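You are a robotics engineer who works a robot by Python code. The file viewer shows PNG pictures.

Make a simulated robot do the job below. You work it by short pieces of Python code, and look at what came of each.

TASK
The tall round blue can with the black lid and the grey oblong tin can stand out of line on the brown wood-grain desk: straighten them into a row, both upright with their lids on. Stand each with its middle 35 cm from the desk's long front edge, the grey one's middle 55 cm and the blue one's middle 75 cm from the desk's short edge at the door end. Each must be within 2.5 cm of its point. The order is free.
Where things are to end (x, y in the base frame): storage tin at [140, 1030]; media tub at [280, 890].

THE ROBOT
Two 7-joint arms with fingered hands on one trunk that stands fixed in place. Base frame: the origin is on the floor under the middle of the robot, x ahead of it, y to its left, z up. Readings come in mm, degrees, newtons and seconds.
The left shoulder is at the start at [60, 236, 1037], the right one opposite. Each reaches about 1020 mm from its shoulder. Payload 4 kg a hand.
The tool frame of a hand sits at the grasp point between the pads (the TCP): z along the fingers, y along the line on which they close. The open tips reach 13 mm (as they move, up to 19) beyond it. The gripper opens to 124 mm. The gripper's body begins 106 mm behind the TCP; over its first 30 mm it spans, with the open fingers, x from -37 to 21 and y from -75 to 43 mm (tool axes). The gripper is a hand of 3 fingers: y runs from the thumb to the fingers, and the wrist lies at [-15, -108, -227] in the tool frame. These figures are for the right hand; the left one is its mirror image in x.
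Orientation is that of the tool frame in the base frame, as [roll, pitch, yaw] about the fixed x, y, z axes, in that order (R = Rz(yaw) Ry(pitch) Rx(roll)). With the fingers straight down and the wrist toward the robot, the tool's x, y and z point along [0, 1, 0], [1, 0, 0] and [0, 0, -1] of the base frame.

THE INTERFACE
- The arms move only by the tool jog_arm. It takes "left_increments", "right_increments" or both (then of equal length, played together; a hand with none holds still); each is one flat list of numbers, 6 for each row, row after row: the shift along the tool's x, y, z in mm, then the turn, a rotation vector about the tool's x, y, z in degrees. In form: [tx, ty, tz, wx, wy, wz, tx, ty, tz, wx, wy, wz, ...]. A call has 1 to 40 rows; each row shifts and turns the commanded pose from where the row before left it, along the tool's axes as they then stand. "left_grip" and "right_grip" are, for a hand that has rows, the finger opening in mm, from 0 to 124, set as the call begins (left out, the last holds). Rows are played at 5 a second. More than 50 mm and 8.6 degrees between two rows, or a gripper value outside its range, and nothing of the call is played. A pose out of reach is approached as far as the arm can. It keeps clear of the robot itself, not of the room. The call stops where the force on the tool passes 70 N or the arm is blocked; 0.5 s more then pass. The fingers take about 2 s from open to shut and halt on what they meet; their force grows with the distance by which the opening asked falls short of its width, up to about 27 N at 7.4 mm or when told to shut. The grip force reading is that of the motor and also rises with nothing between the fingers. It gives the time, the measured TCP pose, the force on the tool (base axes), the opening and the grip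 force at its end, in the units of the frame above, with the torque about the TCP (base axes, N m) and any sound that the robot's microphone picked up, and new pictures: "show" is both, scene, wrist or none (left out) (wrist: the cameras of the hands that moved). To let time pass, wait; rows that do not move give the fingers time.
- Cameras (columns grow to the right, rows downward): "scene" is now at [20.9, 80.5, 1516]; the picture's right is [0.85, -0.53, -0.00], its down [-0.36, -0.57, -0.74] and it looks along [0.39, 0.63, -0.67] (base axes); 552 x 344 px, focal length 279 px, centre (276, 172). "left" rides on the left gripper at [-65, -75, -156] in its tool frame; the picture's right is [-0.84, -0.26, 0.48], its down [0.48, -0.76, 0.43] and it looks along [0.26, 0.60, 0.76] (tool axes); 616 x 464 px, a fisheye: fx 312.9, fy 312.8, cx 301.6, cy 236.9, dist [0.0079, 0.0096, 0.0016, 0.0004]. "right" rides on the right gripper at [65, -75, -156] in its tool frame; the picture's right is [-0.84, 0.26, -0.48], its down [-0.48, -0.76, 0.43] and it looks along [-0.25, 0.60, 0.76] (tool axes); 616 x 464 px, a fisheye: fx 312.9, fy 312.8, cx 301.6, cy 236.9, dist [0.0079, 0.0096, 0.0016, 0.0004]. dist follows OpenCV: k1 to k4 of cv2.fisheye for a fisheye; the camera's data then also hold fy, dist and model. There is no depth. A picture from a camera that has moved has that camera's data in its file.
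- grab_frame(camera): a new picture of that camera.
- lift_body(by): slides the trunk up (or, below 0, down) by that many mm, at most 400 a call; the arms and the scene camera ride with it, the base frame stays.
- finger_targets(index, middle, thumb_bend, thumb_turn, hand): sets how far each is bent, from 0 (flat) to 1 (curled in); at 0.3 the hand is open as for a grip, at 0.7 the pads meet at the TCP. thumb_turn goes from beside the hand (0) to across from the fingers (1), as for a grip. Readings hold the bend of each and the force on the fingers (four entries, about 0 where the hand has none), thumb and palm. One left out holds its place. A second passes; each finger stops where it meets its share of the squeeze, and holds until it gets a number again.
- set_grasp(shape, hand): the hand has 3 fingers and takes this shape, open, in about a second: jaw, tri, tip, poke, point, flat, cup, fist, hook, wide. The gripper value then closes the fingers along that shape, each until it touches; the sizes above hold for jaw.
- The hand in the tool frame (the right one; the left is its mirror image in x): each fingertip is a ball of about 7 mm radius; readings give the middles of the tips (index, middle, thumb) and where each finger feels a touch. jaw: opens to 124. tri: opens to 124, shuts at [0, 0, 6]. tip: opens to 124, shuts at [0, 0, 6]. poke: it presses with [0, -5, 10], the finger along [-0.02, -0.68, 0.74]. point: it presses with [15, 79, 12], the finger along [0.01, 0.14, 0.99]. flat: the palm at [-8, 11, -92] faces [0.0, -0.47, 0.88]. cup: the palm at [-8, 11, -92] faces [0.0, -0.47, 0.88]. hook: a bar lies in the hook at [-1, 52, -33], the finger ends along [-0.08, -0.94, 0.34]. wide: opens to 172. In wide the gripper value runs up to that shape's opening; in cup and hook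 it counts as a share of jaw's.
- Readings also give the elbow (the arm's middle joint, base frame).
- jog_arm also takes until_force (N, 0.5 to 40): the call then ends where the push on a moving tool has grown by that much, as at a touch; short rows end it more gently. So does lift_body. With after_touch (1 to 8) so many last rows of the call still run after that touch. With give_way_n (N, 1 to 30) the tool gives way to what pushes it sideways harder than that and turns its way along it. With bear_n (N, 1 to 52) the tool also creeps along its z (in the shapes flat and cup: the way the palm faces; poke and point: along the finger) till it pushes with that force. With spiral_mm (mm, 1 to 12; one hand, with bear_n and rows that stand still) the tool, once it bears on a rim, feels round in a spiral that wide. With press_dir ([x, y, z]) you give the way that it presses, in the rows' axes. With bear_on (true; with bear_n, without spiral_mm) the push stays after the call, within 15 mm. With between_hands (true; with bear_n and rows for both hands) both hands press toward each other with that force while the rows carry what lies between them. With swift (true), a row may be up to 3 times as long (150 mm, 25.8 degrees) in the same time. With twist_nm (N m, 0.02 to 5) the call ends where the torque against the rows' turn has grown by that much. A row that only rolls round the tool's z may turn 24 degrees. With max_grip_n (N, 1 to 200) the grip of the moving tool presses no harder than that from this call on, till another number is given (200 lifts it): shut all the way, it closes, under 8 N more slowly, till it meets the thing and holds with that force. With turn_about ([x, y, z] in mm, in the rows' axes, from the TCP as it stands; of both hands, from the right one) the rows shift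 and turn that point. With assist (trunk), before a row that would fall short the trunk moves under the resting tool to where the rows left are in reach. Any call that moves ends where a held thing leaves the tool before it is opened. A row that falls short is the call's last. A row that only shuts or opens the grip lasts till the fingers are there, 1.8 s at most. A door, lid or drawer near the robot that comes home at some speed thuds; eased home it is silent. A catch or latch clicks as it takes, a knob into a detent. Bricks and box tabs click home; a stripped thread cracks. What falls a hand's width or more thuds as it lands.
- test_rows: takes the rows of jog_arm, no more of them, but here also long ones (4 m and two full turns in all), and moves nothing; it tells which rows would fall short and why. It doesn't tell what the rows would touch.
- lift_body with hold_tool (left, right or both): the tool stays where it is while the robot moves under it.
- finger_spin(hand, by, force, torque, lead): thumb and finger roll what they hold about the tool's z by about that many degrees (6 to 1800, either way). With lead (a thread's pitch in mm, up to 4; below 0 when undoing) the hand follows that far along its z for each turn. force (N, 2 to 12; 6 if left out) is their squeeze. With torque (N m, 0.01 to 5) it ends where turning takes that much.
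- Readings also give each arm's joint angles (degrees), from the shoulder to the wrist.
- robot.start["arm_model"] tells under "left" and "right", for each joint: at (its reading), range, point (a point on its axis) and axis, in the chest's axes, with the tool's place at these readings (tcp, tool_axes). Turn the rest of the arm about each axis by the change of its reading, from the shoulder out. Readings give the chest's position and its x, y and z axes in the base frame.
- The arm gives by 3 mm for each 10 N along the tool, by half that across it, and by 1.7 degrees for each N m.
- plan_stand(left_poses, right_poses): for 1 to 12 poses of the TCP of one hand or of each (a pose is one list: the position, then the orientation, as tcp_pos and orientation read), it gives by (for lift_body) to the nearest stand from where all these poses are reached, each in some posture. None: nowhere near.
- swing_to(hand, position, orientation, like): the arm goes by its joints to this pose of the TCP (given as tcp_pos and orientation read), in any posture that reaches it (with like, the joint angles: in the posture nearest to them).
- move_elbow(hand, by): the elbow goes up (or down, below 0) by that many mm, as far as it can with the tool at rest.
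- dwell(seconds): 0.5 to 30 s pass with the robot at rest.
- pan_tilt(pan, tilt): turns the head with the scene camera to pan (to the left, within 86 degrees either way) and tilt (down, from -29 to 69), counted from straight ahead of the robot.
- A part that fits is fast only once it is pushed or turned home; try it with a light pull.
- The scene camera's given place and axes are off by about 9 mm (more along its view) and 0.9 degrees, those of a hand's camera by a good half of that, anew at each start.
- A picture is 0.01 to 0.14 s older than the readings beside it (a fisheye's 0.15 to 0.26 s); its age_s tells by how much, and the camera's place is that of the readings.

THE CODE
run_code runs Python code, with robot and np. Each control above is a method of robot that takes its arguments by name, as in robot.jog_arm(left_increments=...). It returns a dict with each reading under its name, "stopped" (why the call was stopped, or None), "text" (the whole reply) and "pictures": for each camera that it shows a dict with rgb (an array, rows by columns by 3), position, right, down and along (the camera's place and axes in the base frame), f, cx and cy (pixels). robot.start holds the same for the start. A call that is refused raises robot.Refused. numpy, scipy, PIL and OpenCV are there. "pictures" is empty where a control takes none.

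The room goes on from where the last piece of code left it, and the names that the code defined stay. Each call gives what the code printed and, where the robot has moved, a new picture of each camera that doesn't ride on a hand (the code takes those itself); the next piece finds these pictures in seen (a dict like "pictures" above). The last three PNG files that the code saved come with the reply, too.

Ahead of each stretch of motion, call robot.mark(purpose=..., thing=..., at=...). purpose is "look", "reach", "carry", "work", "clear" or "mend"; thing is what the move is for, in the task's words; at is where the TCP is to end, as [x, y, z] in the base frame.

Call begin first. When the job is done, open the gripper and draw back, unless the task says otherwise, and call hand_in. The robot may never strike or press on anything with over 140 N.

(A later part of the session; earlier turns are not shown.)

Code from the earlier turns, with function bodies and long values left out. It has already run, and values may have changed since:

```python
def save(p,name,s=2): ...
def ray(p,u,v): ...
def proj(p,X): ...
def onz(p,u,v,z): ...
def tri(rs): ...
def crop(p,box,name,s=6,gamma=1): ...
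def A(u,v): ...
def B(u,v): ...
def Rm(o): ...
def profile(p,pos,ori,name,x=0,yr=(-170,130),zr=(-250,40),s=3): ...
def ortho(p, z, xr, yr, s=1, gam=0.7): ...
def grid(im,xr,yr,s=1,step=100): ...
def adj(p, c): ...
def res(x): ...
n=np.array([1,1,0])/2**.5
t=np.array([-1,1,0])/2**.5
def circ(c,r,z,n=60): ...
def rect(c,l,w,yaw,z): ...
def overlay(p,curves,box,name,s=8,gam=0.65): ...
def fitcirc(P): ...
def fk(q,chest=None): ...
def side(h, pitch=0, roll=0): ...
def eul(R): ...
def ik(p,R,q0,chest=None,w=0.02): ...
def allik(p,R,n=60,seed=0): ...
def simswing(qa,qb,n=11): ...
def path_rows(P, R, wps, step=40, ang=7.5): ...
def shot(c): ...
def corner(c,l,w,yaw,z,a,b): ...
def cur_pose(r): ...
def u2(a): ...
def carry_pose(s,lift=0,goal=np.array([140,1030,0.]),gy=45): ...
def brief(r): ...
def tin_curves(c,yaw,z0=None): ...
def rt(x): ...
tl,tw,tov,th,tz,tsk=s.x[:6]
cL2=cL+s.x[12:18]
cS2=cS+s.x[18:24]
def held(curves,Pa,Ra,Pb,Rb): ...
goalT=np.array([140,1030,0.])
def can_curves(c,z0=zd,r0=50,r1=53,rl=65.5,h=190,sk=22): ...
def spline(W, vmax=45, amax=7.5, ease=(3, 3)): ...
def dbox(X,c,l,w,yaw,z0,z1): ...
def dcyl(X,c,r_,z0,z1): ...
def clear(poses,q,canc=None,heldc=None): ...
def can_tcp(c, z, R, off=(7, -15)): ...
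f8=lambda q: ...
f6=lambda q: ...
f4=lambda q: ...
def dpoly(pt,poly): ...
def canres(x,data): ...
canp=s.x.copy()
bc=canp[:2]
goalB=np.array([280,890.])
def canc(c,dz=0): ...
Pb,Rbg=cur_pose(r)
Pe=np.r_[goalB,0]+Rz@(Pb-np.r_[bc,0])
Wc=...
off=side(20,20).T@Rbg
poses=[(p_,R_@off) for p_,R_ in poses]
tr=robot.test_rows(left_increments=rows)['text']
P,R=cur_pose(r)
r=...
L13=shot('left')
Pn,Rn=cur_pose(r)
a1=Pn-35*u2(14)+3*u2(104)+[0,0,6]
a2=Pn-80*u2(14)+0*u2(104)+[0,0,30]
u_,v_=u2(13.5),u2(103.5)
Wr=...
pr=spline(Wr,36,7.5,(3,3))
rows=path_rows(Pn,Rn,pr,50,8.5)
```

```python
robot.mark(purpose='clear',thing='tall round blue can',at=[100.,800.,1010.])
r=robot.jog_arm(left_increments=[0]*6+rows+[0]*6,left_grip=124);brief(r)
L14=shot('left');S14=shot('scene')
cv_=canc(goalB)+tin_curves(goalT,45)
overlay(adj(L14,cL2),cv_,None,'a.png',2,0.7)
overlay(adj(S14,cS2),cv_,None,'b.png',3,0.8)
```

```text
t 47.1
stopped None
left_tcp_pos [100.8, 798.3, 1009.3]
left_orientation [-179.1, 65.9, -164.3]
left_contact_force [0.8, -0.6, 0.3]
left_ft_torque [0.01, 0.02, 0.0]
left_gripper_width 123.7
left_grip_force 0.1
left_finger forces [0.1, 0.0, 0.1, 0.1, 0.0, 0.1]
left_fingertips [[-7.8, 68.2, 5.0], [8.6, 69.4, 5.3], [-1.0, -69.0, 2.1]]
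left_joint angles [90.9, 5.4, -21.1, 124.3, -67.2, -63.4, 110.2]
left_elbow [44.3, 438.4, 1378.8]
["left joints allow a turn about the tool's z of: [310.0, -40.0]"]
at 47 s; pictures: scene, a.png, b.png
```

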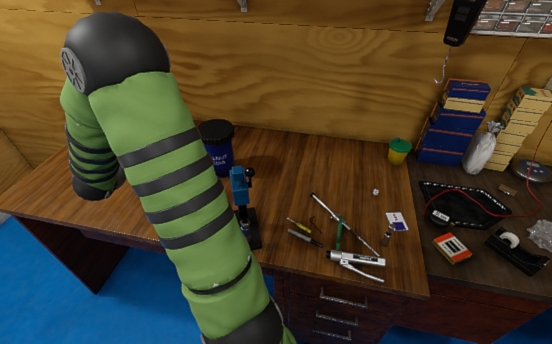

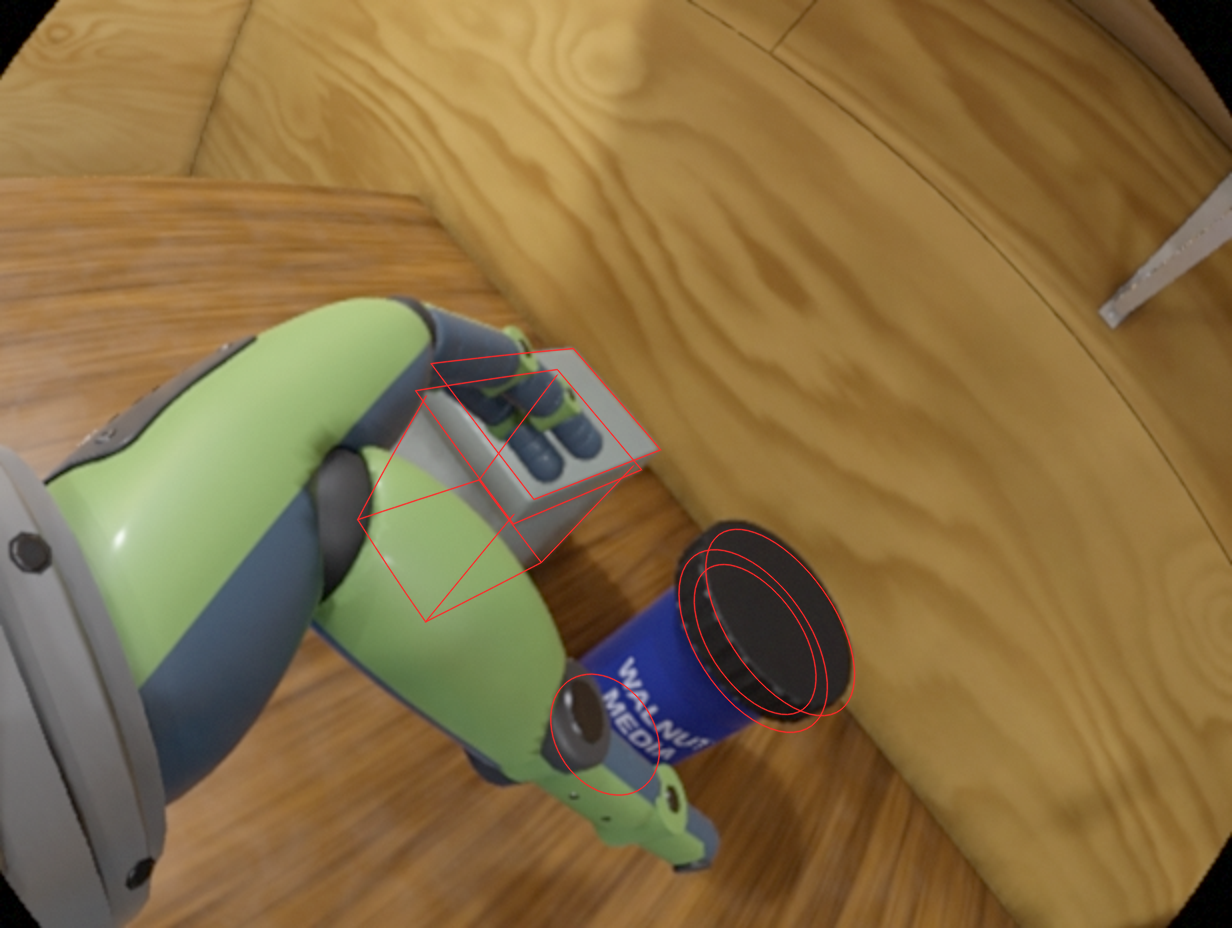

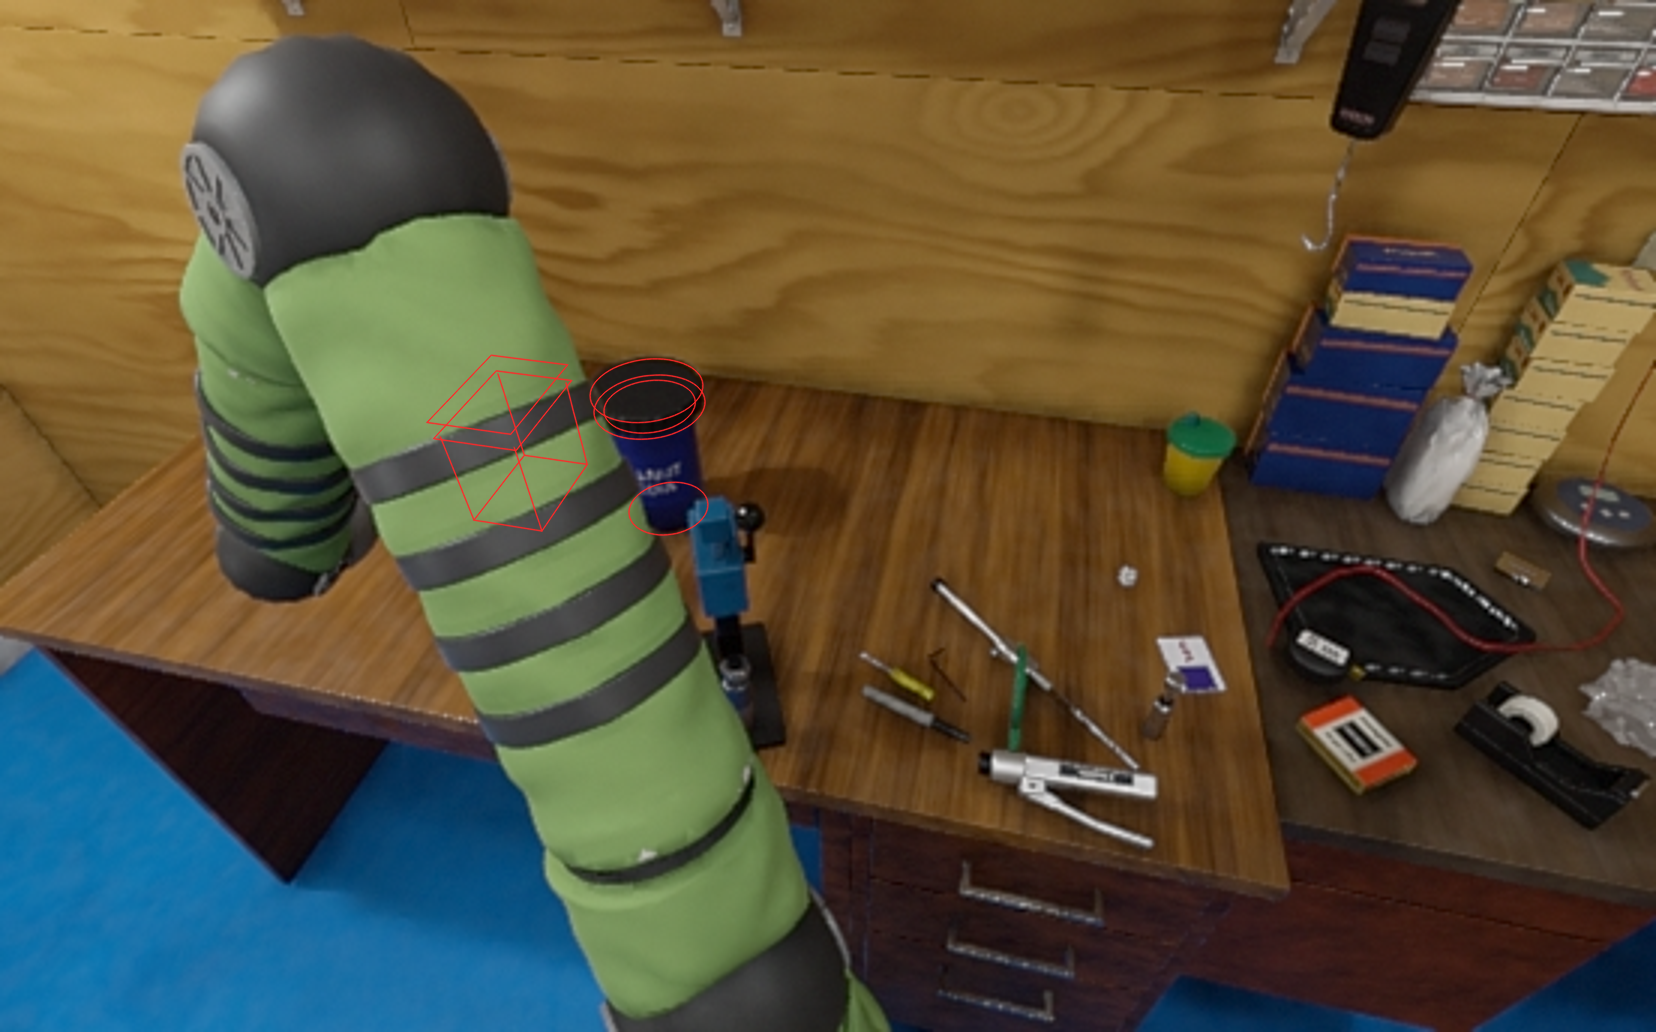

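```python
La,Sa=adj(L14,cL2),adj(S14,cS2)
lid=np.array([onz(La,q[0]/2,q[1]/2,canp[2]+canp[3]) for q in [(735,520),(790,552),(832,605),(852,665),(830,704),(775,685),(730,630),(706,565)]])
cb,e=fitcirc(lid)
c1=onz(La,573/2,347/2,tz+th);c2=onz(La,533/2,498/2,tz+th);ct=(c1+c2)/2
fr=np.mean([onz(Sa,q[0]/3,q[1]/3,752)@n for q in [(5,628),(370,701),(1288,887)]])
le=np.mean([onz(La,q[0]/2,q[1]/2,752)@t for q in [(20,177),(200,176),(420,196)]]+[onz(Sa,q[0]/3,q[1]/3,752)@t for q in [(5,583),(100,508)]])
for nm,c,g in(('tin',ct,goalT),('blue',np.r_[cb[:2],0],goalB)):
    print(nm,c[:2],'off',round(float(np.linalg.norm(c[:2]-g[:2])),1),'from front',round(c@n-fr),'from door end',round(le-c@t))
```

```text
tin [ 139.9 1031.1] off 1.1 from front 353 from door end 553
blue [280.2 895.8] off 5.8 from front 357 from door end 748
at 47 s; pictures: none, as the robot has not moved
```

Request:
hand_in()

```text
Handed in.
```

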